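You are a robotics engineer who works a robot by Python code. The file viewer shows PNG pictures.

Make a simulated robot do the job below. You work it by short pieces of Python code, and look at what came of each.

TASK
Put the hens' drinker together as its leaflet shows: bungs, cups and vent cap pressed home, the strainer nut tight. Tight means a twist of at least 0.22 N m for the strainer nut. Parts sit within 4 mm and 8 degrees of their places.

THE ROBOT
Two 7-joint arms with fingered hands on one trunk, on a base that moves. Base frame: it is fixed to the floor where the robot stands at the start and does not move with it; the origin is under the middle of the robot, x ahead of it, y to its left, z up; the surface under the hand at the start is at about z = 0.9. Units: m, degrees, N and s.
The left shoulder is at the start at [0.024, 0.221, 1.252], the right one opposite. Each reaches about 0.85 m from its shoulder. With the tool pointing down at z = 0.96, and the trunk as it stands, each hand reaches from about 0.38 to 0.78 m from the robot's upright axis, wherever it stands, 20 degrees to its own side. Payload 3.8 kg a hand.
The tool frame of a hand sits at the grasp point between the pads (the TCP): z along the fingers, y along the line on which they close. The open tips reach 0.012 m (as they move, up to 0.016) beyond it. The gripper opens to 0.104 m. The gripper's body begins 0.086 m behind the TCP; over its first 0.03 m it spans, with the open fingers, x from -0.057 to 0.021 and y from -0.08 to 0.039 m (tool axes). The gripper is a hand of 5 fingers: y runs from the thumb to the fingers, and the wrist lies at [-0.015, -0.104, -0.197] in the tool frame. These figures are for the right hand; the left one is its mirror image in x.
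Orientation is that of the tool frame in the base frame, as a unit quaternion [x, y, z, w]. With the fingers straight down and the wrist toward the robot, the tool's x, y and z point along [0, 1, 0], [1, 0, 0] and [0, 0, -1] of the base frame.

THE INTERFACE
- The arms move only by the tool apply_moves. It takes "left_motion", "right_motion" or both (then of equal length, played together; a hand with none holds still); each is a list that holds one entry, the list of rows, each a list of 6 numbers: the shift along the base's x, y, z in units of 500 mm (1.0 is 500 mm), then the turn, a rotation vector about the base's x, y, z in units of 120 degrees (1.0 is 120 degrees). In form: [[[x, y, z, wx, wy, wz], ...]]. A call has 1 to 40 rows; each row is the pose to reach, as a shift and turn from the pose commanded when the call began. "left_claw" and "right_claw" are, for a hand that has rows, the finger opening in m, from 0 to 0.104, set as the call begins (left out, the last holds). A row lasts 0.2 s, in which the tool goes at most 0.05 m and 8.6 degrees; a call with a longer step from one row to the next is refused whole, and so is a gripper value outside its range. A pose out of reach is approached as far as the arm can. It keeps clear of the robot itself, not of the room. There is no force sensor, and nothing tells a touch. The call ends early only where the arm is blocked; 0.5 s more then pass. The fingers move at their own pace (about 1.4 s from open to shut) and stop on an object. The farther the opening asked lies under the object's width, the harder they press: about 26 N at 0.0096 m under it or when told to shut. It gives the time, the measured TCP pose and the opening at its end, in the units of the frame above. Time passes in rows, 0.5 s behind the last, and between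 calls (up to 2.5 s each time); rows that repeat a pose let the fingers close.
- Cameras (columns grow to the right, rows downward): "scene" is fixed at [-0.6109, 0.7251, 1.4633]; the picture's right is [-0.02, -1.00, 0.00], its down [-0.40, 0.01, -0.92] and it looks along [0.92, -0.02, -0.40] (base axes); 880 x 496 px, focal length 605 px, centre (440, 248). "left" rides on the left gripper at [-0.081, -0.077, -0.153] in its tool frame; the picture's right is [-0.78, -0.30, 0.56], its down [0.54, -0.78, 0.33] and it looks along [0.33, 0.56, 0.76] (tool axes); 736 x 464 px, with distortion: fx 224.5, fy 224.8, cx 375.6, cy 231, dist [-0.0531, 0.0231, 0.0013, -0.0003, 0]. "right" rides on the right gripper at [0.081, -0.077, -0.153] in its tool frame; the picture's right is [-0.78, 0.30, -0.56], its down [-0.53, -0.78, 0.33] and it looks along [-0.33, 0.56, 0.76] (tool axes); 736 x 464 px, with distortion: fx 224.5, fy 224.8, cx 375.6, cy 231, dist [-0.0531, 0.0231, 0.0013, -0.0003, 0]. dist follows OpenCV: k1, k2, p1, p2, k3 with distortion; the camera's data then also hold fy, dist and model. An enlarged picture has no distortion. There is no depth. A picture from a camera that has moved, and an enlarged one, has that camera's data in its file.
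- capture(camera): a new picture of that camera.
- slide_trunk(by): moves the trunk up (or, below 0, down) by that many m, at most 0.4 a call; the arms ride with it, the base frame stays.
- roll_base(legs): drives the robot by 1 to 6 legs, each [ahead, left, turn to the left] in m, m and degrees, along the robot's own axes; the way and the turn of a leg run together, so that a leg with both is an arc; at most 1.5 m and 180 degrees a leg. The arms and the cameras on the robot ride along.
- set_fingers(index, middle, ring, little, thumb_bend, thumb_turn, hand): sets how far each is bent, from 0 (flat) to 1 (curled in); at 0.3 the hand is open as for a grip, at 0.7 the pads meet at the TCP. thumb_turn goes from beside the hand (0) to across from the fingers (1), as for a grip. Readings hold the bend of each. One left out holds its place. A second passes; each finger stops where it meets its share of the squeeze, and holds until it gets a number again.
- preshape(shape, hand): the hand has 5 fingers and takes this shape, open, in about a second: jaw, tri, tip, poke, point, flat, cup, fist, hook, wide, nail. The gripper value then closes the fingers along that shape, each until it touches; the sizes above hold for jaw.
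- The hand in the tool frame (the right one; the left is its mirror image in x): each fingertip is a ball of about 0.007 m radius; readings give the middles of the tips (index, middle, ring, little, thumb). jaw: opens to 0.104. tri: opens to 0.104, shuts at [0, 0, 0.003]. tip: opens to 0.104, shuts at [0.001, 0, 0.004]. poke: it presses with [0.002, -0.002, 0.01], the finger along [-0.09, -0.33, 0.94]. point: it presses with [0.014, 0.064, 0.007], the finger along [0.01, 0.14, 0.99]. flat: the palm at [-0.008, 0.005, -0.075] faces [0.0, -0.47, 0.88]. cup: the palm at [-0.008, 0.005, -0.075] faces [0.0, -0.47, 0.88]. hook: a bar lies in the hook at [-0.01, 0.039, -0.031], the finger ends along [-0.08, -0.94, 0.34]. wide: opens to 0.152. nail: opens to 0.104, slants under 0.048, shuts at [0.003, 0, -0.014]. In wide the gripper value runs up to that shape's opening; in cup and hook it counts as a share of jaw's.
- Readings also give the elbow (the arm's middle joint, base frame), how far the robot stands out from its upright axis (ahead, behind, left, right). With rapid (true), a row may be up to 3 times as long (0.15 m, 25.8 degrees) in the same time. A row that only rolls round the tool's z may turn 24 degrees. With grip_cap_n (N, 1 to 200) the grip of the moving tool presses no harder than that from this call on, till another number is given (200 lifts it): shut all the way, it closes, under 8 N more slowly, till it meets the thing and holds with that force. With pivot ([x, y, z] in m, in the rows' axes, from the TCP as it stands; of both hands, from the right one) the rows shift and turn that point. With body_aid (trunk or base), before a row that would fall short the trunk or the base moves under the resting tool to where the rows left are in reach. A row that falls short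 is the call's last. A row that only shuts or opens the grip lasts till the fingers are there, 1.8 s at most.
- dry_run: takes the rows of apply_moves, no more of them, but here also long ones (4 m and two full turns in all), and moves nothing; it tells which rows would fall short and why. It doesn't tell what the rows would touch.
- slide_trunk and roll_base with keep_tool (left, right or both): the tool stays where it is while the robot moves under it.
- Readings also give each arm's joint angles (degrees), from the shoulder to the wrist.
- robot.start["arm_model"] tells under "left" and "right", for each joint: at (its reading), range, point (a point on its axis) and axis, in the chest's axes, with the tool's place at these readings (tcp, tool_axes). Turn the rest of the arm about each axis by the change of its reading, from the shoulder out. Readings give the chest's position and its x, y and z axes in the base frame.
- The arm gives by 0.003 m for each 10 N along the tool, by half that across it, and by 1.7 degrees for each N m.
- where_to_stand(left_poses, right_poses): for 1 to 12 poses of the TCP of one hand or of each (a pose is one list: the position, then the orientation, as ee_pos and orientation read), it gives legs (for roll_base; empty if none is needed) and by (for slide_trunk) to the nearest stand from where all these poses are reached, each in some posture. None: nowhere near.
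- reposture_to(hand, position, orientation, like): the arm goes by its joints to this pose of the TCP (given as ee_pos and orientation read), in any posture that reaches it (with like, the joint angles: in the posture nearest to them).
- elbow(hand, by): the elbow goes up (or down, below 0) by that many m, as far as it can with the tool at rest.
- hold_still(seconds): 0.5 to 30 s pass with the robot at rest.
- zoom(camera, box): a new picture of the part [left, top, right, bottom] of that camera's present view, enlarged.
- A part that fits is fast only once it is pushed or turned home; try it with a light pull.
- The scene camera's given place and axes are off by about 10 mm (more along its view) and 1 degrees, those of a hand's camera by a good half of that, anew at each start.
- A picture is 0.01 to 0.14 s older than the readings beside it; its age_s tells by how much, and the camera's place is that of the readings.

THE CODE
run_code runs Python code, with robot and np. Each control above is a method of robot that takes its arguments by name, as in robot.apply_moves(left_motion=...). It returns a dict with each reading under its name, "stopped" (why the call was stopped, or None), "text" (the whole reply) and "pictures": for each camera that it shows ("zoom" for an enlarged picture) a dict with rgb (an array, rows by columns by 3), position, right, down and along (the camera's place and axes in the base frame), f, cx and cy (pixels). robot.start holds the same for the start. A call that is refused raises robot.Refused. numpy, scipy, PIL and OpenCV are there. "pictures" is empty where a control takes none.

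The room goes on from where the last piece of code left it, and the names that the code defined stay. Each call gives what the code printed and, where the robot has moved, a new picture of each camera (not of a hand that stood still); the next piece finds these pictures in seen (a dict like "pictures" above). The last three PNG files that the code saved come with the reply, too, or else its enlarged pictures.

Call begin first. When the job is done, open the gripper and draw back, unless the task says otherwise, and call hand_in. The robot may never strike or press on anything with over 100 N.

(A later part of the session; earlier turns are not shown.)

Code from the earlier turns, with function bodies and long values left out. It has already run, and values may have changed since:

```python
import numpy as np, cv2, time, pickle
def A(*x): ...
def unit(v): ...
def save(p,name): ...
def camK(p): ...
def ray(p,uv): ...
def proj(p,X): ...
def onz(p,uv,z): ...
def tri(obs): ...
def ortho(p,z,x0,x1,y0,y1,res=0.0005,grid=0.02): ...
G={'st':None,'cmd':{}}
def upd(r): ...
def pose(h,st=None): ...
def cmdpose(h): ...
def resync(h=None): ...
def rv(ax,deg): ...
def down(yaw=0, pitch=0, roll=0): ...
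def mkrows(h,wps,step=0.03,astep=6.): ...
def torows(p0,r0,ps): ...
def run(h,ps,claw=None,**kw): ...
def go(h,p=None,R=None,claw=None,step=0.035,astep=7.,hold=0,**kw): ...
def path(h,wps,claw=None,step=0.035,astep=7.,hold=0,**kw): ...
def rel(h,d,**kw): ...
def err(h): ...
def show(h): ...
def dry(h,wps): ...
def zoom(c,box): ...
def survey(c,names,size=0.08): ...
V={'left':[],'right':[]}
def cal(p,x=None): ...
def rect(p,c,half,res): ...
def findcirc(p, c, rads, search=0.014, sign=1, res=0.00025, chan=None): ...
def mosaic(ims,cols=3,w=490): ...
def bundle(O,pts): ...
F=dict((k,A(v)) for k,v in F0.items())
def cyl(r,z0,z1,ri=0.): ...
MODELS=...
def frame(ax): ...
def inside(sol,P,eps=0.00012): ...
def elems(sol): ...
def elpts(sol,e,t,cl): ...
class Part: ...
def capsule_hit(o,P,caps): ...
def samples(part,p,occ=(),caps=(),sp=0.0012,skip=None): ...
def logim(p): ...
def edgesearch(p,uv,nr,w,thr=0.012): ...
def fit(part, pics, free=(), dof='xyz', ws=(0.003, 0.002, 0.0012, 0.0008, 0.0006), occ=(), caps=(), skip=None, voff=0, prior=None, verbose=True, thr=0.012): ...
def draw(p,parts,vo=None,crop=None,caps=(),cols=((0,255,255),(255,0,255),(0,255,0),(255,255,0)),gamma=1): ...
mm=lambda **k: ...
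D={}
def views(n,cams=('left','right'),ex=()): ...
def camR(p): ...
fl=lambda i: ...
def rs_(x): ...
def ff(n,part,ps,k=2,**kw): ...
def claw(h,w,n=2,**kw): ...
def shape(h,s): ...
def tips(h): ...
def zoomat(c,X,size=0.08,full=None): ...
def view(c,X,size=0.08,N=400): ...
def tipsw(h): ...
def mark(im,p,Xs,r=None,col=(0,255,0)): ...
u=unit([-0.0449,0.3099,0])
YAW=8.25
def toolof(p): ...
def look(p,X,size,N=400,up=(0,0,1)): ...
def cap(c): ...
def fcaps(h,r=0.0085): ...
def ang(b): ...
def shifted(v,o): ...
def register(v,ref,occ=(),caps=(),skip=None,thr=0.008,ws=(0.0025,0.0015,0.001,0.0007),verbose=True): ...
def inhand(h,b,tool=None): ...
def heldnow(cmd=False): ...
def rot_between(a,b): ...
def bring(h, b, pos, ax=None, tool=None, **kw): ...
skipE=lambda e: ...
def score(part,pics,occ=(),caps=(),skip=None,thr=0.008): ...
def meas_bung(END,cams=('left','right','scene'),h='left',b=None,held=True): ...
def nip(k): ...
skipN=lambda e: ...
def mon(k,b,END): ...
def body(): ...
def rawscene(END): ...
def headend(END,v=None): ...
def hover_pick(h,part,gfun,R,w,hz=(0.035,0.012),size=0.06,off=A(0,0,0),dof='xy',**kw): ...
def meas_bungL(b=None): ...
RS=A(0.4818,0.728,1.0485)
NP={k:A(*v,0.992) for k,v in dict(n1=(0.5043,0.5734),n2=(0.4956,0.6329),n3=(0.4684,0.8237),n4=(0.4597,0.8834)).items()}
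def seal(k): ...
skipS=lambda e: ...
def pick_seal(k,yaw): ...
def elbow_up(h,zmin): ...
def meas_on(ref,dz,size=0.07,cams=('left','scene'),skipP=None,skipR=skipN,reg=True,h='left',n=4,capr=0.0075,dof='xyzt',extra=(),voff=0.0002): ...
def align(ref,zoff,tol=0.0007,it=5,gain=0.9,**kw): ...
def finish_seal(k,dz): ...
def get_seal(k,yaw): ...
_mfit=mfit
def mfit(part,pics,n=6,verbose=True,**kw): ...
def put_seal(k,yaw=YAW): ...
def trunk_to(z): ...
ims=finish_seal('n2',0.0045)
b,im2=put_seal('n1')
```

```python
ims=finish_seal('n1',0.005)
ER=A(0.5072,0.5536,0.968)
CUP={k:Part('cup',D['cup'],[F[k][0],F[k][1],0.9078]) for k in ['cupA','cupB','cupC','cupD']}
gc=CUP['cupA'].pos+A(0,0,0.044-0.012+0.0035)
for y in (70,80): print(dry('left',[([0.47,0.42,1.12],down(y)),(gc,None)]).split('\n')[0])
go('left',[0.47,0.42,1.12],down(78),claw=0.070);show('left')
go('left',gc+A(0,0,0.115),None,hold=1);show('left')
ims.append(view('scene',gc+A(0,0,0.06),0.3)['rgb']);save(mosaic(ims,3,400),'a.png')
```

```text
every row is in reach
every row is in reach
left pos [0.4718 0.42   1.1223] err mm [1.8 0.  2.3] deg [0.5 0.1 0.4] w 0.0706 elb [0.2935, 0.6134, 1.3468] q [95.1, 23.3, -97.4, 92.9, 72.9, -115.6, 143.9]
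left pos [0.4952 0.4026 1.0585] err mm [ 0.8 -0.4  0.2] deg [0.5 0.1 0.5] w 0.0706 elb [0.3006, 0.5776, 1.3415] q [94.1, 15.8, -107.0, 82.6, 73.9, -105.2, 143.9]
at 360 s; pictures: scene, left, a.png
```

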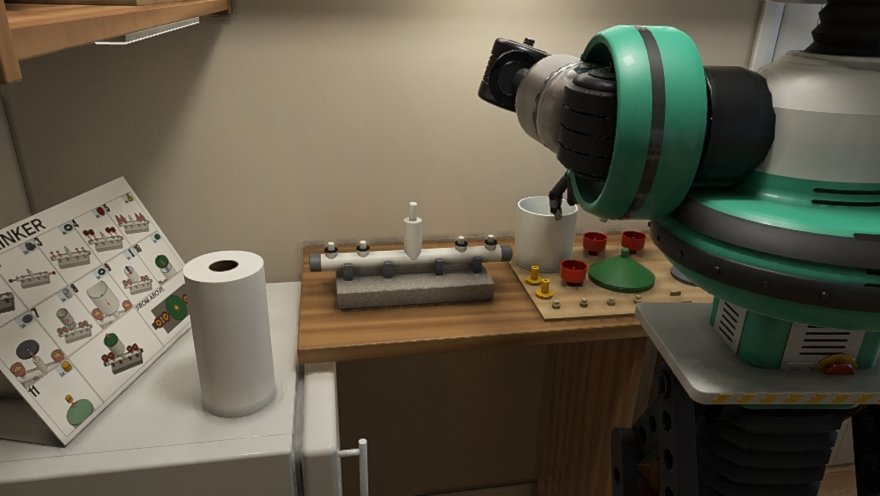

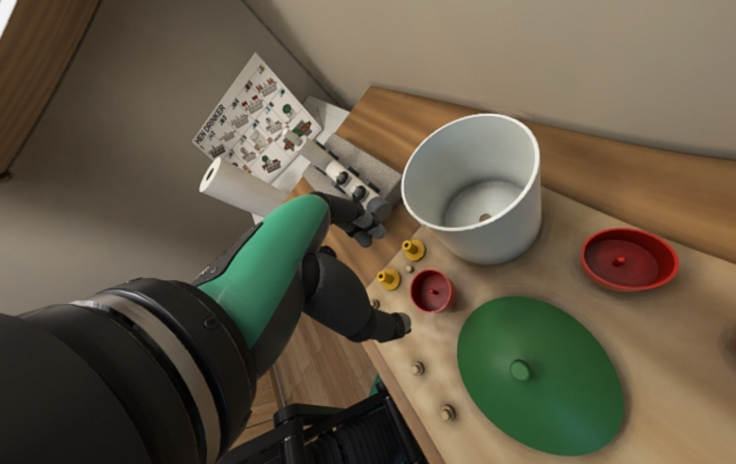

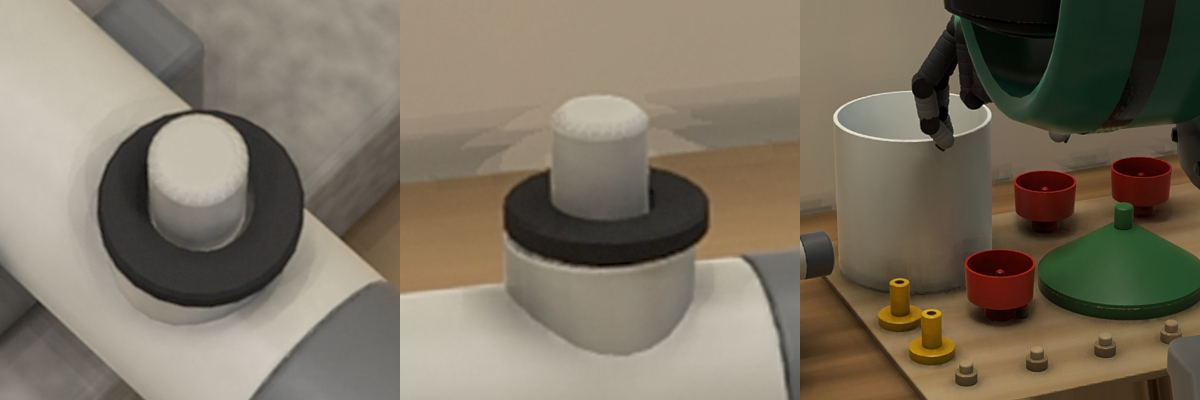

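```python
def grip_cup(k,yaw):
    R=down(yaw);C=CUP[k]
    gf=lambda c:c.pos+A(0,0,0.044-0.012+0.0035)-R.apply([0,0.0006,0])
    C,d,im=hover_pick('left',C,gf,R,0.070,hz=(0.04,0.02),size=0.08,off=A(0,0,0.03))
    if np.linalg.norm(d)>0.0015: rel('left',d,hold=1)
    claw('left',0.0,8,grip_cap_n=10);claw('left',0.0,3,grip_cap_n=22);print(tips('left')[[0,1,4]].ravel()*1000,err('left')[0]);show('left')
    rel('left',[0,0,0.03],step=0.005,hold=1);C.pos[2]+=0.03
    v=view('left',C.pos+A(0,0,0.03),0.08);C=mfit(C,[v],n=4,dof='xyt',caps=fcaps('left',0.007));inhand('left',C,v['tool'])
    return [im[-1],draw(v,C,gamma=0.6)]
ims=grip_cup('cupA',78);save(mosaic(ims,2,400),'a.png')
```

```text
cup pos [0.4952 0.4028 0.9078] ax [0. 0. 1.] tilt 0.0 score 0.64
cup pos [0.495  0.4032 0.9078] ax [0. 0. 1.] tilt 0.0 score 0.60
cup pos [0.4958 0.4041 0.9078] ax [0. 0. 1.] tilt 0.0 score 0.51
left over [ 0.1  0.9 -0.2] err [ 1.  -0.   1.5]
[ -8.7  30.1   4.    9.9  29.6   3.7  -0.2 -31.4   2.4] [2.2118 0.7917 1.993 ]
left pos [0.4963 0.4026 0.9438] err mm [2.2 0.8 2. ] deg [0.5 0.1 0.5] w 0.043 elb [0.302, 0.5525, 1.2826] q [83.9, 10.7, -113.7, 73.3, 68.8, -95.0, 146.2]
cup pos [0.4928 0.4011 0.9378] ax [0.024 0.024 0.999] tilt 2.0 score 0.38
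at 369 s; pictures: scene, left, a.png
```

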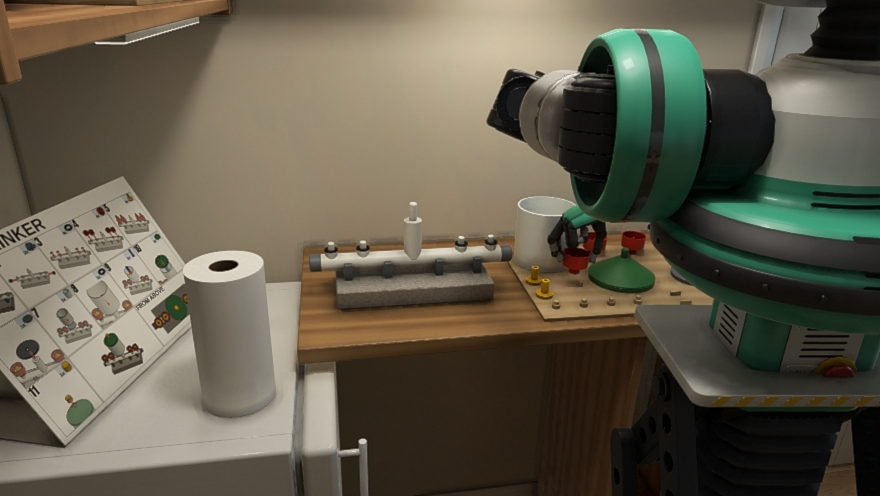

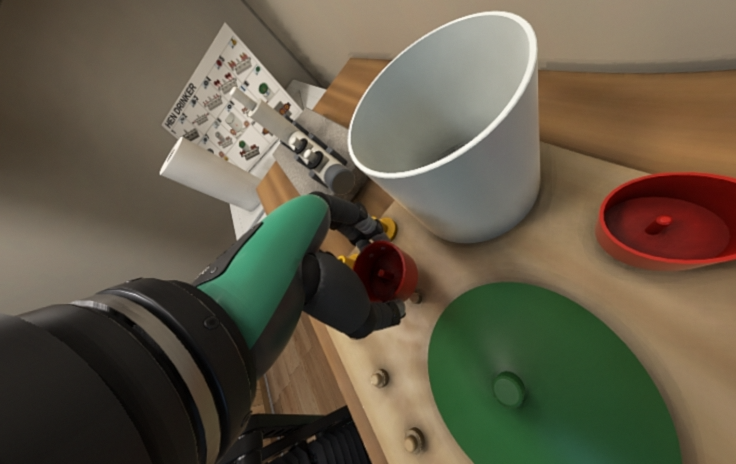

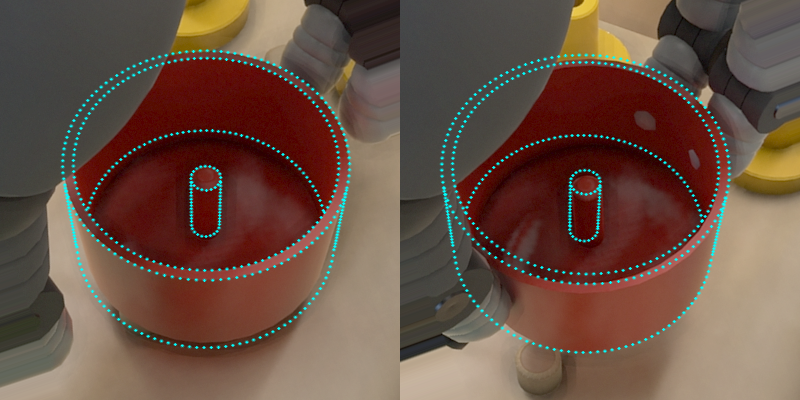

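```python
_edgesearch=edgesearch
GATE={'f':None}
COL={'cup':lambda c:(c[:,0]>1.55*c[:,1]+4)&(c[:,0]>1.55*c[:,2]+4)&(c[:,1]<1.45*c[:,2]+8),
     'float':lambda c:(c[:,1]>2.0*c[:,2]+4)&(c[:,1]>0.55*c[:,0]),'cap':lambda c:(c[:,1]>2.0*c[:,2]+4)&(c[:,1]>0.55*c[:,0]),
     'nut':lambda c:(c[:,2]>1.3*c[:,0]+4),'lid':lambda c:(c[:,1]>1.15*c[:,0]+2)}
def edgesearch(p,uv,nr,w,thr=0.012):
    off,ok,wt=_edgesearch(p,uv,nr,w,thr)
    if GATE['f'] is not None:
        L=logim(p);g=np.zeros(len(uv),bool)
        for s in(-3,3):
            Q=(uv+nr*(off+s)[:,None]).astype(np.float32)
            c=np.exp(cv2.remap(L,Q[:,None,0],Q[:,None,1],cv2.INTER_LINEAR,borderMode=cv2.BORDER_REPLICATE)[:,0])-25
            g|=GATE['f'](c)
        ok=ok&g
    return off,ok,wt
def mfit(part,pics,n=6,verbose=True,**kw):
    GATE['f']=COL.get(part.kind)
    try: f=_mfit(part,pics,n=n,verbose=False,**kw)
    finally: GATE['f']=None
    if verbose: print(f,'tilt %.1f score %.2f'%(f.tilt(),f.score))
    return f
def fcaps(h,r=0.0085):
    p,R=pose(h);T=tips(h);out=[]
    for i in (0,1,4):
        t=T[i];sg=1 if i<4 else -1
        pts=[t,t+A(0,sg*0.010,-0.018),t+A(0,sg*0.015,-0.038),t*A(1,0.5,1)+A(0,sg*0.022,-0.07)]
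        for k in range(3): out.append((p+R.apply(pts[k]),p+R.apply(pts[k+1]),r+0.002*k+(0.003*k if i==4 else 0)))
    t=T[4];out.append((p+R.apply([0,t[1]*0.5-0.022,-0.062]),p+R.apply([0,-0.03,-0.09]),0.0185))
    return out
skipC=lambda e:e in(('c',2,0,'i'),('c',3,0,'o'),('c',1,1,'o'),('c',0,1,'o'))
MODELS['nipseal']=lambda d:[cyl(0.012,-0.008,0),cyl(0.0132,0,0.003),cyl(0.006,0.003,0.015),(0,0.006,0.005,0.015,0.016)]
def nips(k): return Part('nipseal',{},NP[k])
skipNS=lambda e:e[:3] in(('c',0,0),('c',0,1),('c',2,0)) or e[1]==1
RISER=Part('stud',D['riser'],RS);BUNGR=Part('bung',D['bung'],ER,u)
SKIP={'nipseal':skipNS,'stud':skipN,'bung':lambda e:e[1]>1,'cup':skipC}
def refcenter(r): return r.pos+r.ax*{'nipseal':0.005,'stud':0.005,'bung':-0.01,'cup':0.03,'float':0.02}.get(r.kind,0)
def regmulti(c,refs,occ=(),caps=(),verbose=True):
    M=np.eye(3)*3.;g=np.zeros(3);out=[]
    for r in refs:
        v=view(c,refcenter(r),{'cup':0.075,'stud':0.08}.get(r.kind,0.05),400)
        if v is None: continue
        if sum(len(s[1]) for s in samples(r,v,occ,caps,skip=SKIP.get(r.kind)))<25: continue
        best=None
        for ws in [(0.0025,0.0015,0.001,0.0007),(0.0012,0.0008,0.0006)]:
            GATE['f']=COL.get(r.kind)
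            q=fit(r,[v],dof='',voff=0.0015,occ=occ,caps=caps,skip=SKIP.get(r.kind),thr=0.008,ws=ws,verbose=False)
            GATE['f']=None
            if hasattr(q,'q') and (best is None or q.q[0]*q.q[2]>best.q[0]*best.q[2]): best=q
        if best is None or best.q[2]<0.5: continue
        q=best;a=unit(r.pos-v['position']);Pm=np.eye(3)-np.outer(a,a);w=min(100,q.q[0]*q.q[2])
        M+=Pm*w;g+=Pm@q.vo[0]*w;out.append('%s %s n%d %.2f'%(r.kind,(q.vo[0]*1000).round(1),q.q[0],q.q[2]))
    o=np.linalg.solve(M,g)
    if verbose: print('  reg',c,(o*1000).round(2),out)
    return o
SOFF={}
def meas2(target,refs,size=0.085,h='left',cams=('left','scene'),skipP=None,n=4,extra=(),cz=None,dof='xyzt'):
    b=heldnow();cp=fcaps(h,0.0075);vs=[]
    X=b.pos+A(0,0,cz if cz is not None else 0.015)
    for c in cams:
        o=SOFF['cur'] if c=='scene' else regmulti(c,refs,[b]+list(extra),cp)
        vs.append(shifted(view(c,X,size,480),o))
    b=mfit(b,vs,n=n,dof=dof,voff=0.0002,caps=cp,skip=skipP or SKIP.get(b.kind),occ=[target]+list(extra))
    inhand(h,b);print('  offset mm',((b.pos-target.pos)*1000).round(2),'tilt',(np.degrees(b.ax[:2])).round(1),'lag',err(h)[0].round(1))
    G['ims']=[draw(v,[b,target],gamma=0.6) for v in vs];G['vs']=vs
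    return b
for k in NP: SOFF[k]=regmulti('scene',[nips(k)])
SOFF['riser']=regmulti('scene',[RISER])
def carry_cup(k):
    T=NP[k];p=cmdpose('left')[0]
    path('left',[([p[0],p[1],1.12],None),([0.42,min(0.60,T[1]),1.15],down(YAW)),([0.40,T[1],1.15],None),(T+A(0,0,0.15),down(YAW))]);elbow_up('left',1.29)
    bring('left',heldnow(),T+A(0,0,0.016+0.024),step=0.02);show('left');SOFF['cur']=SOFF[k]
carry_cup('n4')
b=meas2(nips('n4'),[nips('n4'),nips('n3')]);save(mosaic(G['ims'],2,480),'a.png')
```

```text
reg scene [-0.33 -0.02 -0.8 ] ['nipseal [-0.3 -0.  -0.9] n74 0.88']
  reg scene [-0.14  0.   -0.32] ['nipseal [-0.1  0.  -0.4] n74 0.65']
  reg scene [0.06 0.39 0.22] ['nipseal [0.1 0.4 0.2] n70 0.70']
  reg scene [0.07 0.49 0.33] ['nipseal [0.2 0.5 0.3] n69 0.67']
  reg scene [-0.04 -0.06 -0.1 ] ['stud [-0.4 -0.1  0. ] n243 0.74']
left pos [0.4607 0.883  1.0667] err mm [1.9 0.9 1.7] deg [ 0.1 -0.1  0.3] w 0.0414 elb [0.0352, 0.8148, 1.325] q [110.5, 91.3, -120.9, 85.1, 88.1, -42.0, 3.7]
  reg left [ 0.8  -0.95  0.13] ['nipseal [ 1.1 -0.9 -0.6] n75 0.91']
cup pos [0.4603 0.8836 1.0312] ax [-0.031 -0.007  1.   ] tilt 1.8 score 0.62
  offset mm [ 0.59  0.25 39.21] tilt [-1.8 -0.4] lag [1.9 0.9 1.7]
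at 376 s; pictures: scene, left, a.png
```

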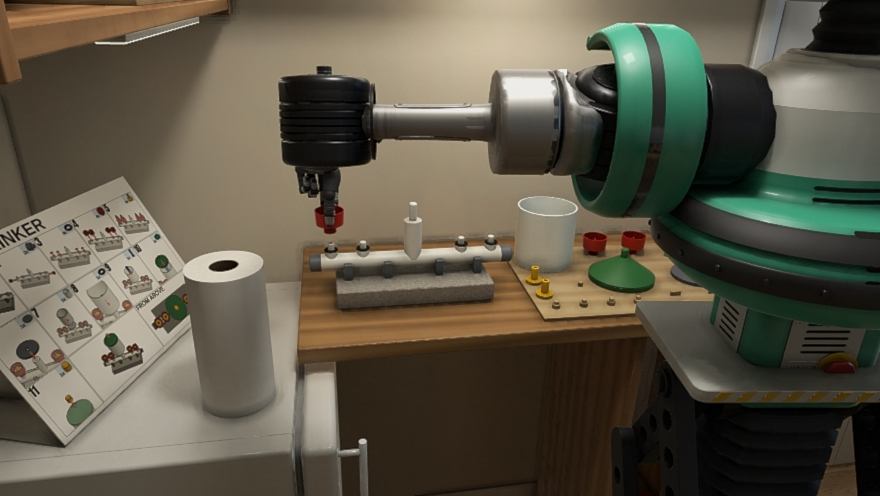

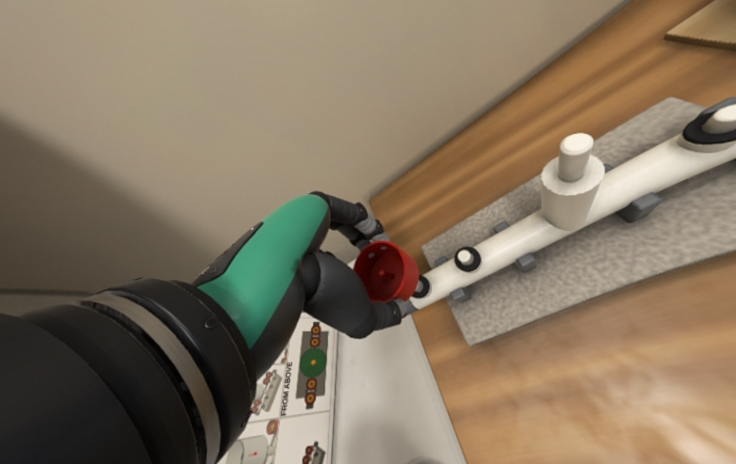

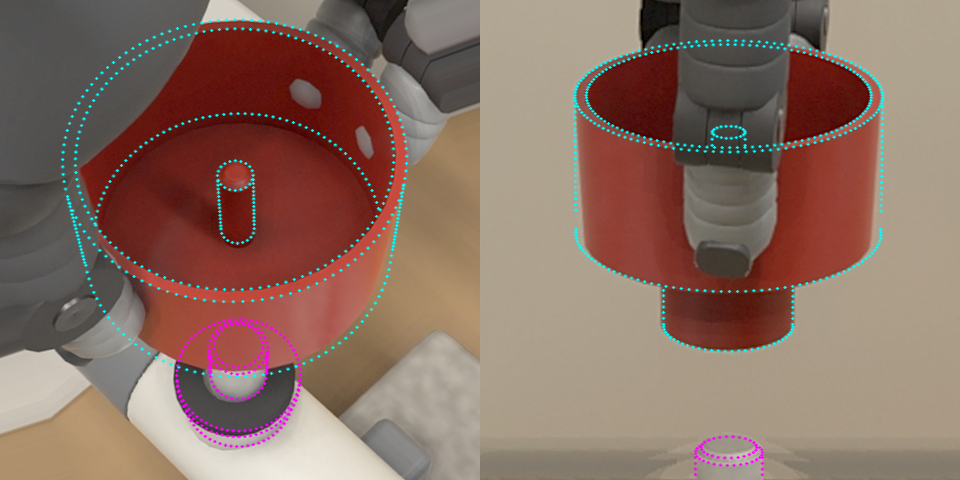

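```python
MODELS['cup']=lambda d:[cyl(d['rs'],0,d['hs']),(0,d['Rb'],d['Rb']+(d['R']-d['Rb'])*0.002/(d['h']-d['hs']),d['hs'],d['hs']+0.002),(d['Ri'],d['Rb']+(d['R']-d['Rb'])*0.002/(d['h']-d['hs']),d['R'],d['hs']+0.002,d['h']),cyl(d['rp'],d['hs']+0.002,d['hp'])]
D['cup']=mm(rs=11.5,hs=17.5,R=27,Rb=26,h=44,Ri=25,rp=2.8,hp=37);b.d=D['cup']
q=mfit(b,G['vs'],n=3,dof='xyzt',voff=0.0002,caps=fcaps('left',0.0075),skip=skipC,free=('rs','hs','Rb','h','rp','hp'));print({k:round(v*1000,2) for k,v in q.d.items()})
D['cup']=q.d
for c in CUP.values(): c.d=D['cup']
inhand('left',q);b=q
def align2(target,refs,zoff,tol=0.0007,it=5,gain=0.9,**kw):
    h=G['held'][0];b=None
    for i in range(it):
        b=meas2(target,refs,h=h,**kw);o=b.pos-target.pos
        if np.hypot(*o[:2])<tol and b.tilt()<2.5: return b,True
        if b.tilt()>=2.5: bring(h,b,target.pos+A(0,0,zoff),[0,0,1],step=0.003)
        else: rel(h,[-o[0]*gain,-o[1]*gain,np.clip(zoff-o[2],-0.003,0.003)*0.7],step=0.002,hold=1)
    return b,False
T=NP['n4']
bring('left',b,T+A(0,0,0.0195),[0,0,1],step=0.005)
b,ok=align2(nips('n4'),[nips('n3'),RISER],0.019);print(ok);save(mosaic(G['ims'],2,480),'a.png')
```

```text
cup pos [0.4602 0.8836 1.0316] ax [-0.029 -0.006  1.   ] tilt 1.7 score 0.84
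{'rs': np.float64(11.78), 'hs': np.float64(16.57), 'R': 27.0, 'Rb': np.float64(25.34), 'h': np.float64(43.62), 'Ri': 25.0, 'rp': np.float64(2.85), 'hp': np.float64(36.66)}
  reg left [0.77 0.75 0.52] ['nipseal [-0.1  0.5 -0.3] n69 0.59', 'stud [0.7 1.3 1.7] n295 0.75']
cup pos [0.4597 0.8821 1.0113] ax [-0.003 -0.001  1.   ] tilt 0.2 score 0.84
  offset mm [ 0.01 -1.29 19.29] tilt [-0.2 -0.1] lag [ 1.   0.2 -0.7]
  reg left [ 0.57  1.   -0.53] ['nipseal [ 0.8  1.1 -0.4] n75 0.83', 'stud [ 0.2  1.2 -0.2] n294 0.73']
cup pos [0.4596 0.8829 1.0096] ax [-0.003 -0.001  1.   ] tilt 0.2 score 0.83
  offset mm [-0.12 -0.48 17.56] tilt [-0.2 -0.1] lag [ 0.4 -0.1  0.9]
True
at 378 s; pictures: scene, left, a.png
```

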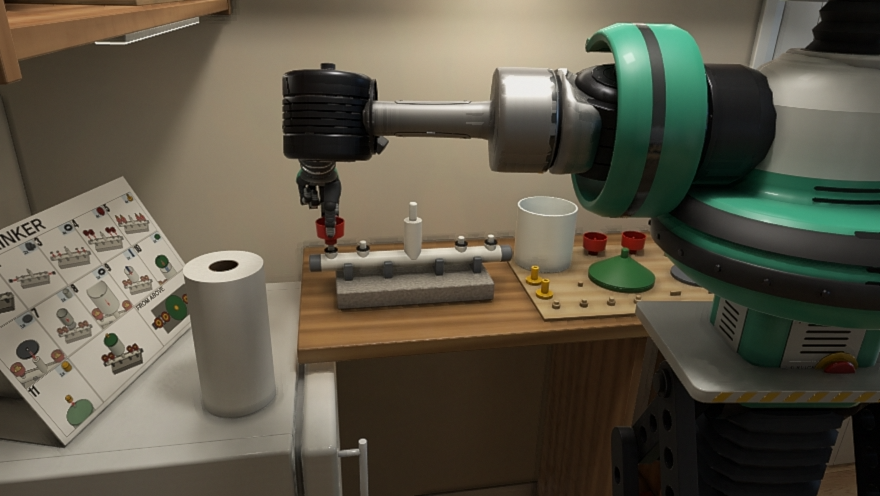

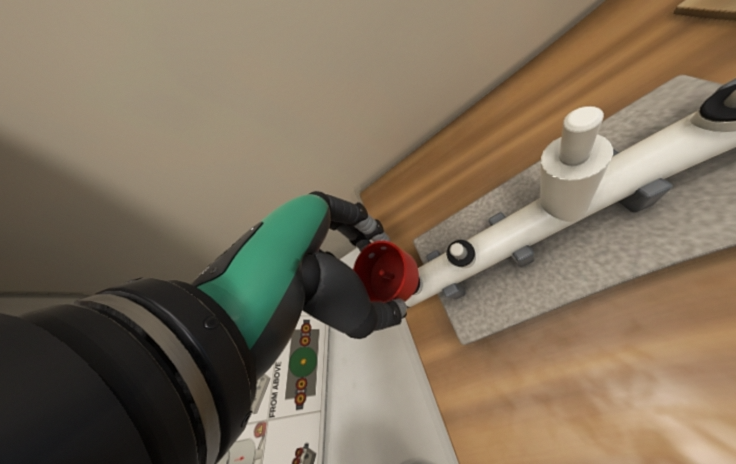

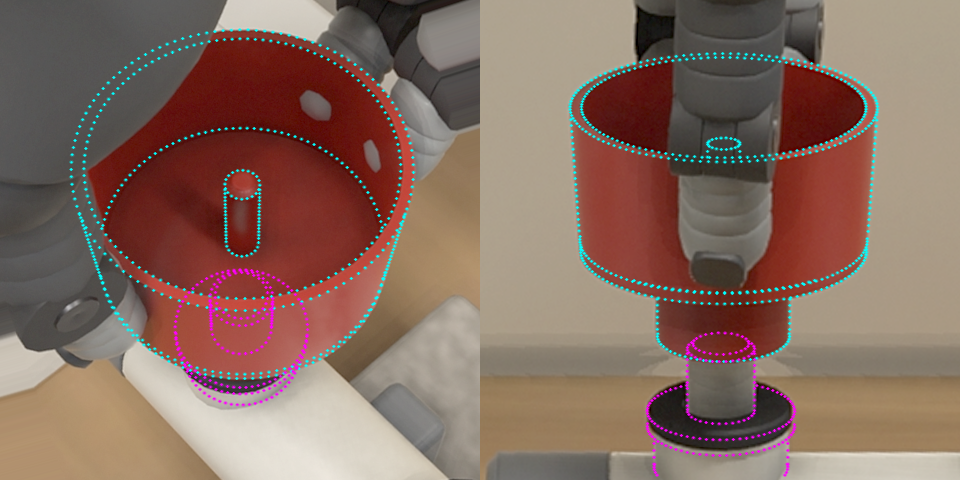

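```python
def cupz(k,b,held=True):
    v=shifted(view('scene',NP[k]+A(0,0,0.022),0.08,400),SOFF[k])
    q=b.copy();q.pos[0]=NP[k][0]
    q=mfit(q,[v],n=5,sp=0.0015,dof='yzt',caps=fcaps('left',0.0075) if held else (),skip=skipC,verbose=False)
    return q,v
def press_cup(k,b,steps,maxlag=11):
    ims=[];e0=err('left')[0][2]
    for s in steps:
        z0=pose('left')[0][2];rel('left',[0,0,-s/1000],step=0.0015,hold=0)
        b=b.copy();b.pos[2]+=pose('left')[0][2]-z0;b,v=cupz(k,b);lag=err('left')[0][2]-e0
        print('  down %.1f: height %.2f y %.2f tilt %s score %.2f lag %.1f'%(s,(b.pos-NP[k])[2]*1000,(b.pos-NP[k])[1]*1000,np.degrees(b.ax[:2]).round(1),b.score,lag),err('left')[0].round(1))
        ims.append(255*(v['rgb']/255.)**0.6)
        if lag>maxlag or b.tilt()>7: break
    return b,ims
b,ims=press_cup('n4',b,[4,4,3,3,3,3],8);save(mosaic(ims,6,250),'a.png')
```

```text
down 4.0: height 15.51 y -0.15 tilt [-0.2 -0.3] score 0.90 lag 0.8 [ 0.5 -1.5  1.7]
  down 4.0: height 11.33 y -0.10 tilt [-0.1 -0.4] score 0.90 lag 0.8 [1.5 0.1 1.7]
  down 3.0: height 8.02 y -0.10 tilt [-0.1 -0.3] score 0.89 lag 0.4 [ 0.8 -1.3  1.3]
  down 3.0: height 5.92 y -0.08 tilt [-0.  -0.3] score 0.89 lag 1.6 [ 2.2 -1.9  2.5]
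  down 3.0: height 5.38 y -0.01 tilt [0.1 0.1] score 0.88 lag 4.5 [ 2.  -2.   5.4]
  down 3.0: height 5.39 y -0.00 tilt [0.1 0. ] score 0.89 lag 6.9 [ 1.4 -1.   7.8]
at 382 s; pictures: scene, left, a.png
```

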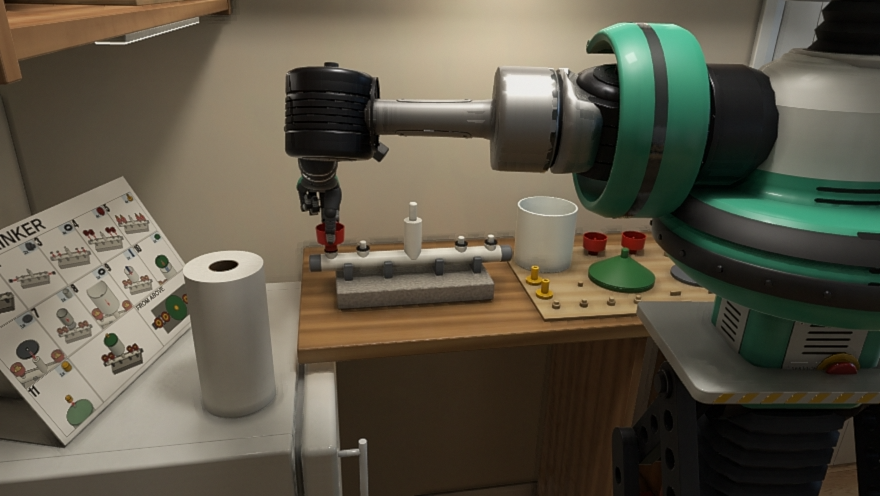

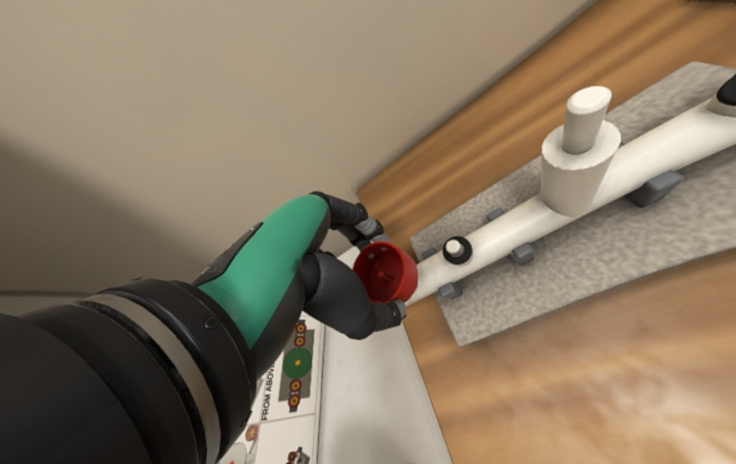

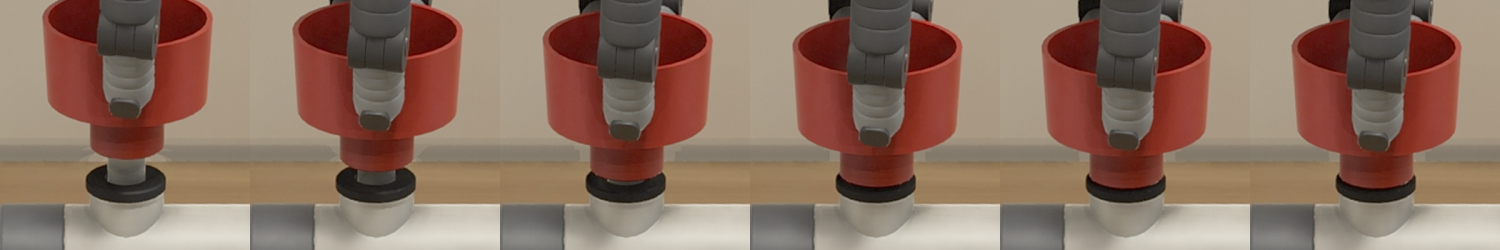

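```python
b,ims=press_cup('n4',b,[2,2,2,2],8);print(tips('left')[[0,1,4]].ravel()*1000)
ims.append(255*(view('scene',NP['n4']+A(0,0,0.005),0.04)['rgb']/255.)**0.6);save(mosaic(ims,5,300),'a.png')
```

```text
down 2.0: height 5.39 y -0.00 tilt [0.1 0. ] score 0.89 lag 1.7 [ 1.5 -1.2  9.5]
  down 2.0: height 5.39 y -0.02 tilt [0.1 0. ] score 0.89 lag 3.3 [ 1.9  0.8 11.1]
  down 2.0: height 5.39 y -0.01 tilt [0.1 0. ] score 0.89 lag 4.5 [ 1.3 -1.3 12.3]
  down 2.0: height 5.37 y -0.01 tilt [0.1 0. ] score 0.88 lag 6.2 [ 1.8 -1.3 14. ]
[ -9.1  28.4   3.6   8.3  27.8   2.9   0.3 -33.4   3.2]
at 384 s; pictures: scene, a.png
```

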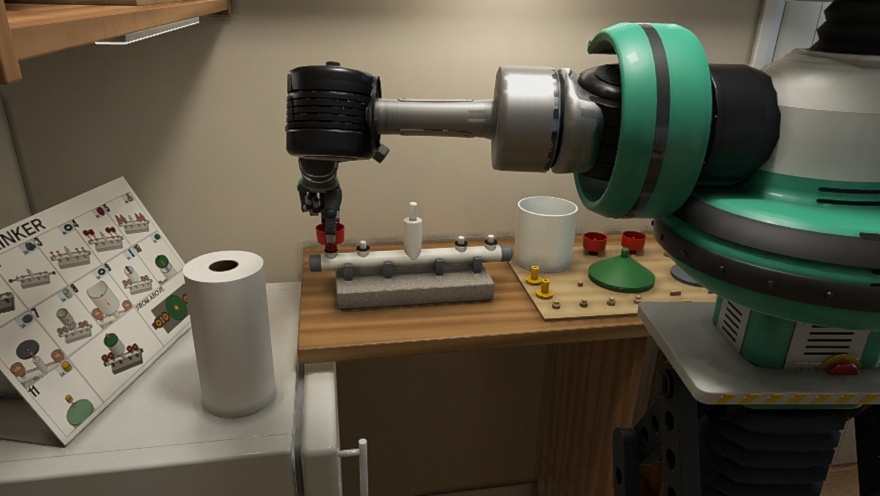

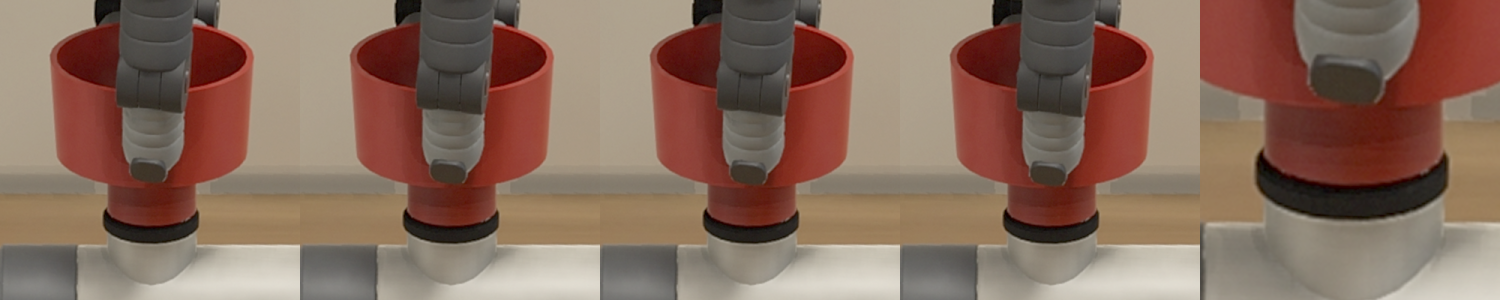

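```python
rel('left',[0,0,0.009],step=0.003);print(err('left')[0])
ims=[]
for k in ('n3','n4'):
    v=shifted(view('scene',NP[k]+A(0,0,0.005),0.036,600),SOFF[k])
    s=mfit(Part('ring',D['seal'],NP[k]+A(0,0,0.0035)),[v],n=4,dof='yz',free=('t',) if k=='n3' else (),occ=[nip(k)] if k=='n3' else [b],skip=lambda e:e[-1]=='i');print((s.pos-NP[k])*1000,s.d)
    im=(255*(v['rgb']/255.)**0.45).astype(np.uint8);ims+=[im]
    ims+=[draw(v,[s]+([b] if k=='n4' else []),gamma=0.45)]
save(mosaic(ims,2,600),'a.png')
```

```text
[ 1.4744 -1.7048  6.2429]
ring pos [0.4684 0.8237 0.996 ] ax [0. 0. 1.] tilt 0.0 score 0.81
[0.     0.0028 4.0343] {'R': 0.013, 't': np.float64(0.0026523404998644814), 'ri': 0.0067}
ring pos [0.4597 0.8836 0.9959] ax [0. 0. 1.] tilt 0.0 score 0.62
[0.     0.1939 3.9242] {'R': 0.013, 't': 0.003, 'ri': 0.0067}
at 385 s; pictures: scene, a.png
```

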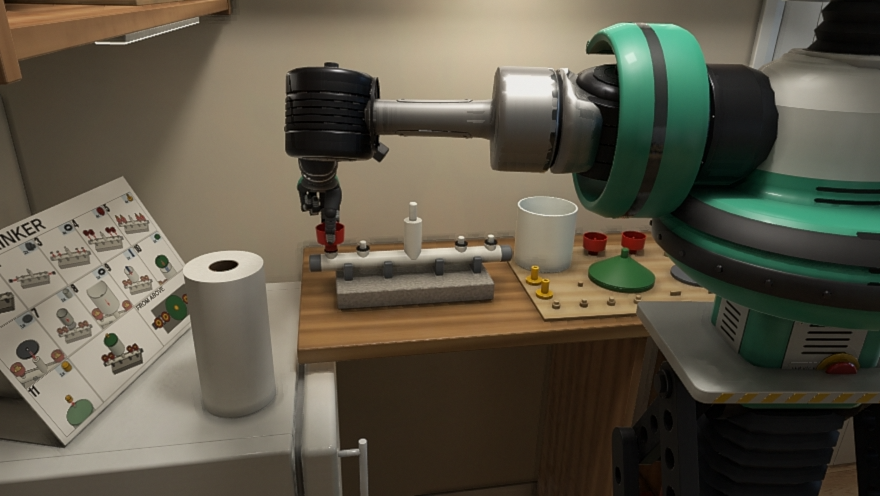

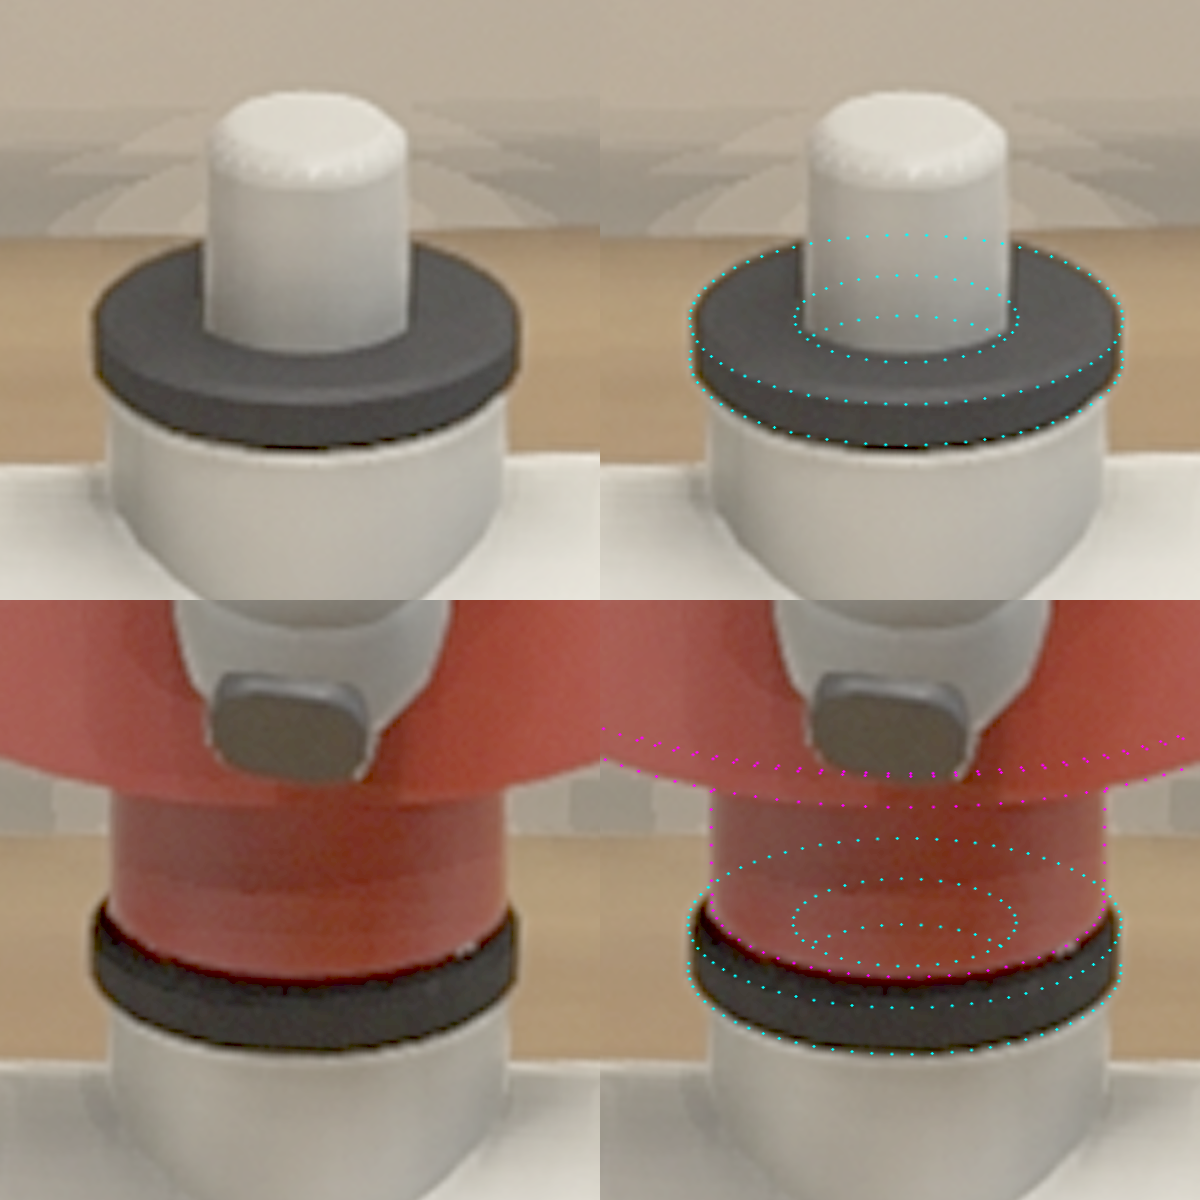

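```python
b,ims=press_cup('n4',b,[-3,-2,-2,-1.5,-1.5,-1.5],8)
save(mosaic(ims,6,250),'a.png')
```

```text
down -3.0: height 5.40 y -0.02 tilt [0.1 0.1] score 0.89 lag -2.7 [ 1.3 -1.6  3.5]
  down -2.0: height 5.40 y -0.01 tilt [0.1 0.1] score 0.89 lag -4.6 [ 2.1 -0.9  1.6]
  down -2.0: height 5.41 y -0.01 tilt [0.1 0.1] score 0.89 lag -6.3 [ 1.9 -1.  -0.1]
  down -1.5: height 5.41 y -0.01 tilt [0.1 0.1] score 0.89 lag -6.9 [ 2.5 -0.6 -0.7]
  down -1.5: height 5.41 y -0.01 tilt [0.1 0.1] score 0.89 lag -8.2 [ 2.3 -0.6 -2. ]
  down -1.5: height 11.18 y 0.14 tilt [0.2 1.3] score 0.90 lag -5.2 [1.6 0.2 1. ]
at 389 s; pictures: scene, left, a.png
```

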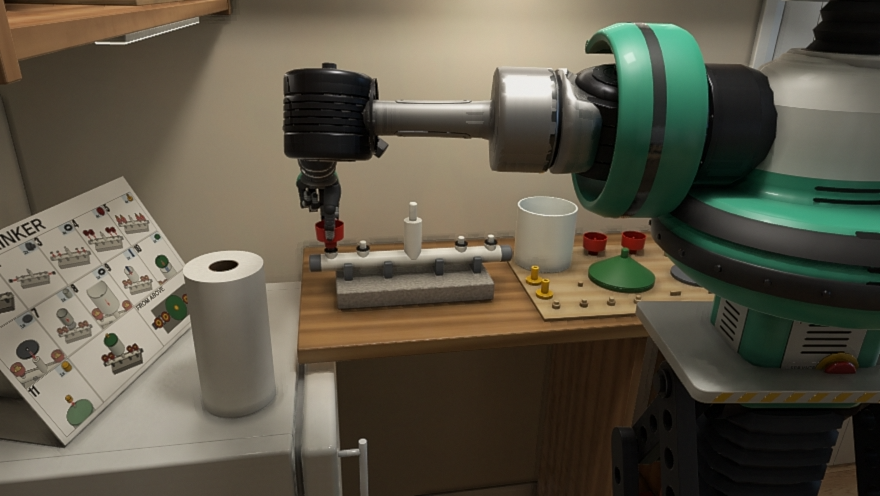

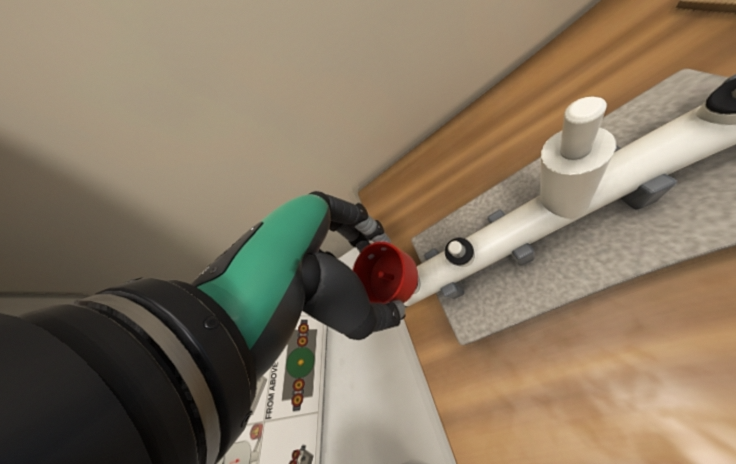

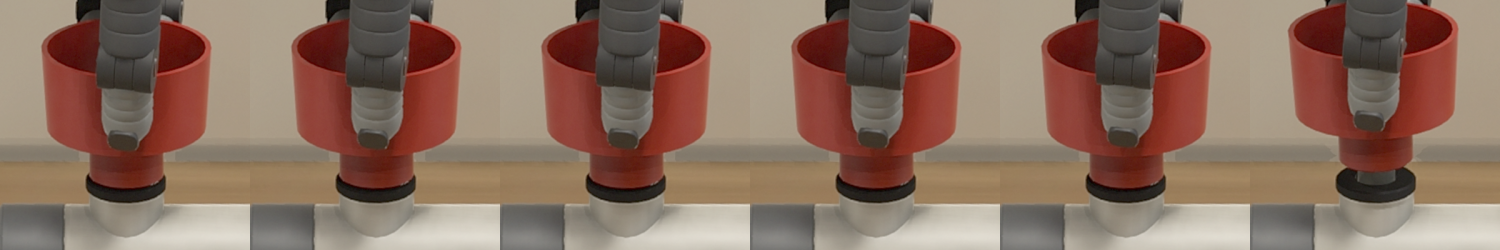

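```python
b,ims=press_cup('n4',b,[2,1.5,1.5,1.5,1.5,1.5,2,3,3],11)
save(mosaic(ims,9,170),'a.png')
```

```text
down 2.0: height 10.56 y 0.37 tilt [0.4 0.9] score 0.90 lag 1.1 [ 0.7 -1.1  2.1]
  down 1.5: height 6.84 y 0.05 tilt [0.4 1.3] score 0.90 lag -0.3 [ 1.4 -0.1  0.7]
  down 1.5: height 6.73 y 0.04 tilt [-0.1  1.1] score 0.90 lag -0.4 [ 1.4 -0.7  0.6]
  down 1.5: height 5.01 y 0.26 tilt [-0.1  0.3] score 0.87 lag -1.1 [ 2.1 -0.2 -0.1]
  down 1.5: height 4.97 y 0.25 tilt [-0.1  0. ] score 0.87 lag 0.4 [ 1.9 -0.5  1.4]
  down 1.5: height 5.39 y -0.01 tilt [0.1 0.1] score 0.89 lag 1.8 [ 2.3 -0.4  2.8]
  down 2.0: height 5.40 y -0.01 tilt [0.1 0. ] score 0.88 lag 3.5 [ 2.6 -0.4  4.5]
  down 3.0: height 5.39 y -0.00 tilt [0.1 0.1] score 0.88 lag 7.5 [ 3.2 -1.   8.5]
  down 3.0: height 5.38 y -0.01 tilt [0.1 0.1] score 0.88 lag 10.0 [ 3.3 -1.2 11. ]
at 394 s; pictures: scene, left, a.png
```

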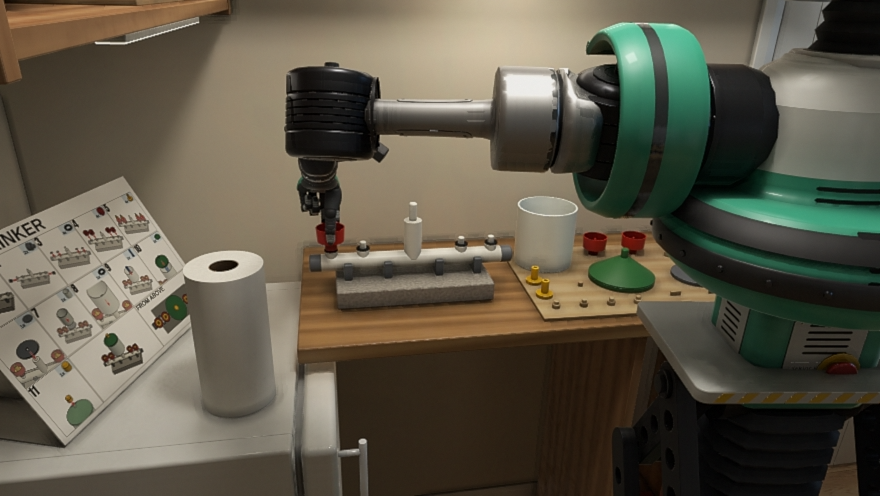

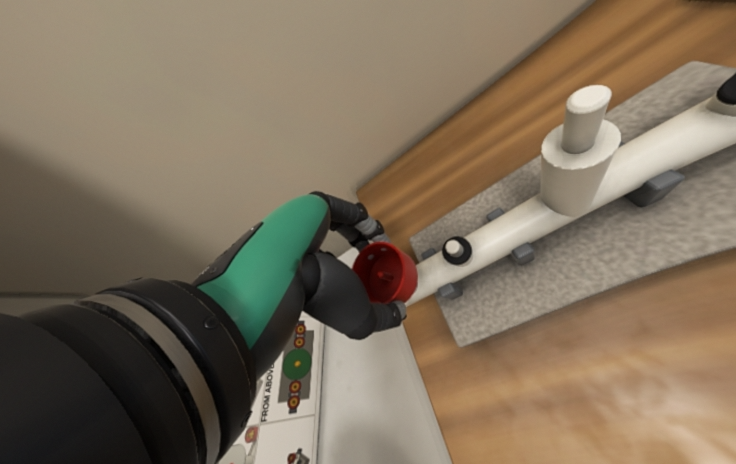

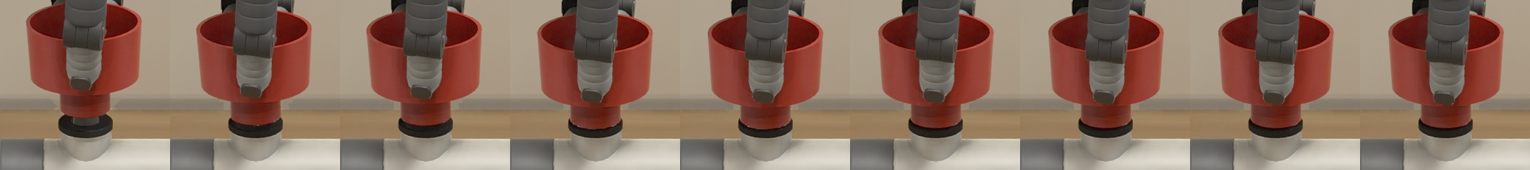

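```python
def release_cup(k,b):
    e=err('left')[0]
    rel('left',[e[0]*0.0005,e[1]*0.0005,(e[2]-3.5)/1000],step=0.002);claw('left',0.070,5);rel('left',[0,0,0.04],step=0.008);rel('left',[0,0,0.075],step=0.03)
    q,v=cupz(k,b,False);print('  final height %.2f y %.2f tilt %s'%((q.pos-NP[k])[2]*1000,(q.pos-NP[k])[1]*1000,np.degrees(q.ax[:2]).round(1)))
    return q,255*(v['rgb']/255.)**0.6
q,im=release_cup('n4',b);PL={'n4':q}
gc=CUP['cupB'].pos+A(0,0,0.0355)
for y in (8,-10): print(dry('left',[([0.45,0.55,1.15],down(y)),(gc+A(0,0,0.16),None),(gc,None)]).split('\n')[0])
save(im,'a.png')
```

```text
final height 5.46 y -0.00 tilt [0.  0.1]
every row is in reach
every row is in reach
at 400 s; pictures: scene, left, a.png
```

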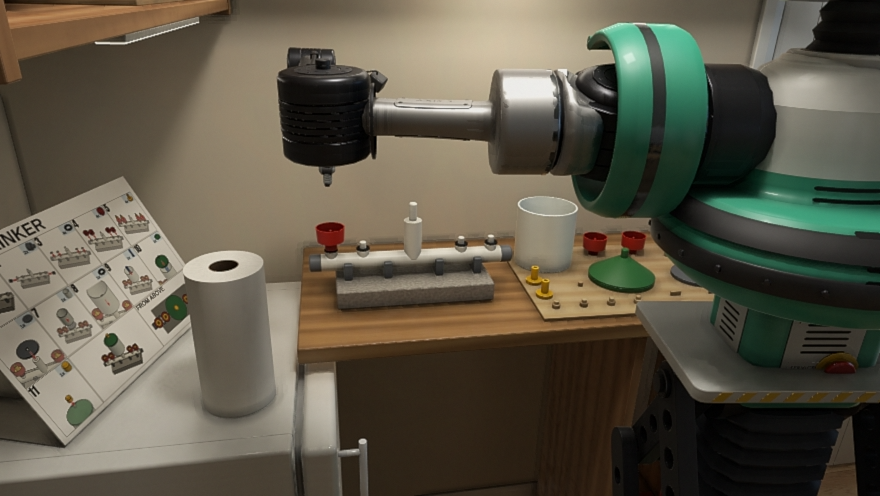

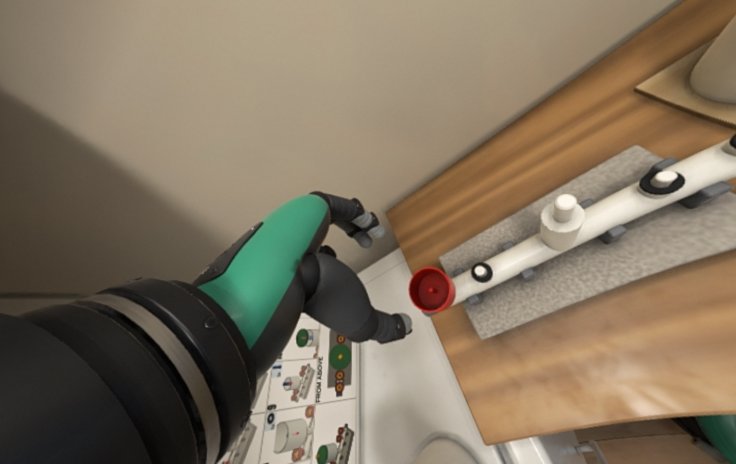

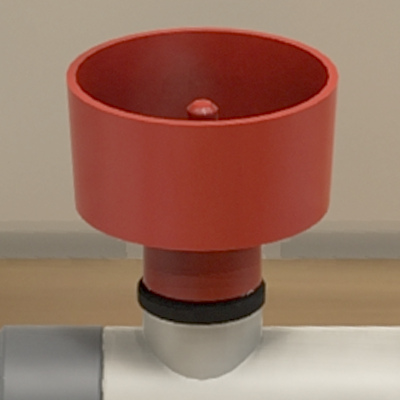

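```python
S0={c:cal(dict(robot.start['pictures'][c],cam=c)) for c in ('left','right','scene')}
print('switch',tri([(S0['right'],(320,38)),(S0['scene'],(645,116))]))
print('table back right corner',onz(S0['right'],(338,203),0.90),'back left',onz(cal(V['left'][10]['full']),(280*1.502,(439-309)*1.502),0.90))
path('left',[([0.42,0.80,1.16],down(YAW)),([0.45,0.50,1.15],None),(gc+A(0,0,0.17),None)],claw=0.070);show('left')
go('left',gc+A(0,0,0.075),None,step=0.015,hold=1);show('left')
save(mosaic([view('scene',gc+A(0,0.04,0.10),0.25,500),view('right',gc+A(0,0.04,0.10),0.3,500)],2,500),'a.png')
```

```text
switch (array([0.8015, 0.1901, 1.1961]), [0.7, 0.7])
table back right corner [0.8212 0.0209 0.9   ] back left [0.6895 0.9754 0.9   ]
left pos [0.6539 0.3168 1.1167] err mm [ 2.7 -0.   3.4] deg [-0.   0.2  0.3] w 0.0696 elb [0.3056, 0.5378, 1.3556] q [96.1, 7.5, -104.7, 56.1, 68.7, -63.1, 66.4]
left pos [0.6523 0.3161 1.02  ] err mm [ 1.1 -0.7  1.7] deg [-0.1  0.1  0.3] w 0.0696 elb [0.305, 0.5179, 1.3076] q [87.4, 4.4, -109.0, 50.9, 63.6, -55.4, 70.7]
Traceback (most recent call last):
  File "code66", line 7, in <module>
    save(mosaic([view('scene',gc+A(0,0.04,0.10),0.25,500),view('right',gc+A(0,0.04,0.10),0.3,500)],2,500),'a.png')
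         ~~~~~~^^^^^^^^^^^^^^^^^^^^^^^^^^^^^^^^^^^^^^^^^^^^^^^^^^^^^^^^^^^^^^^^^^^^^^^^^^^^^^^^^^^^^^^^^^
TypeError: int() argument must be a string, a bytes-like object or a real number, not 'NoneType'
at 406 s; pictures: scene, left, 967_zoom.png
```

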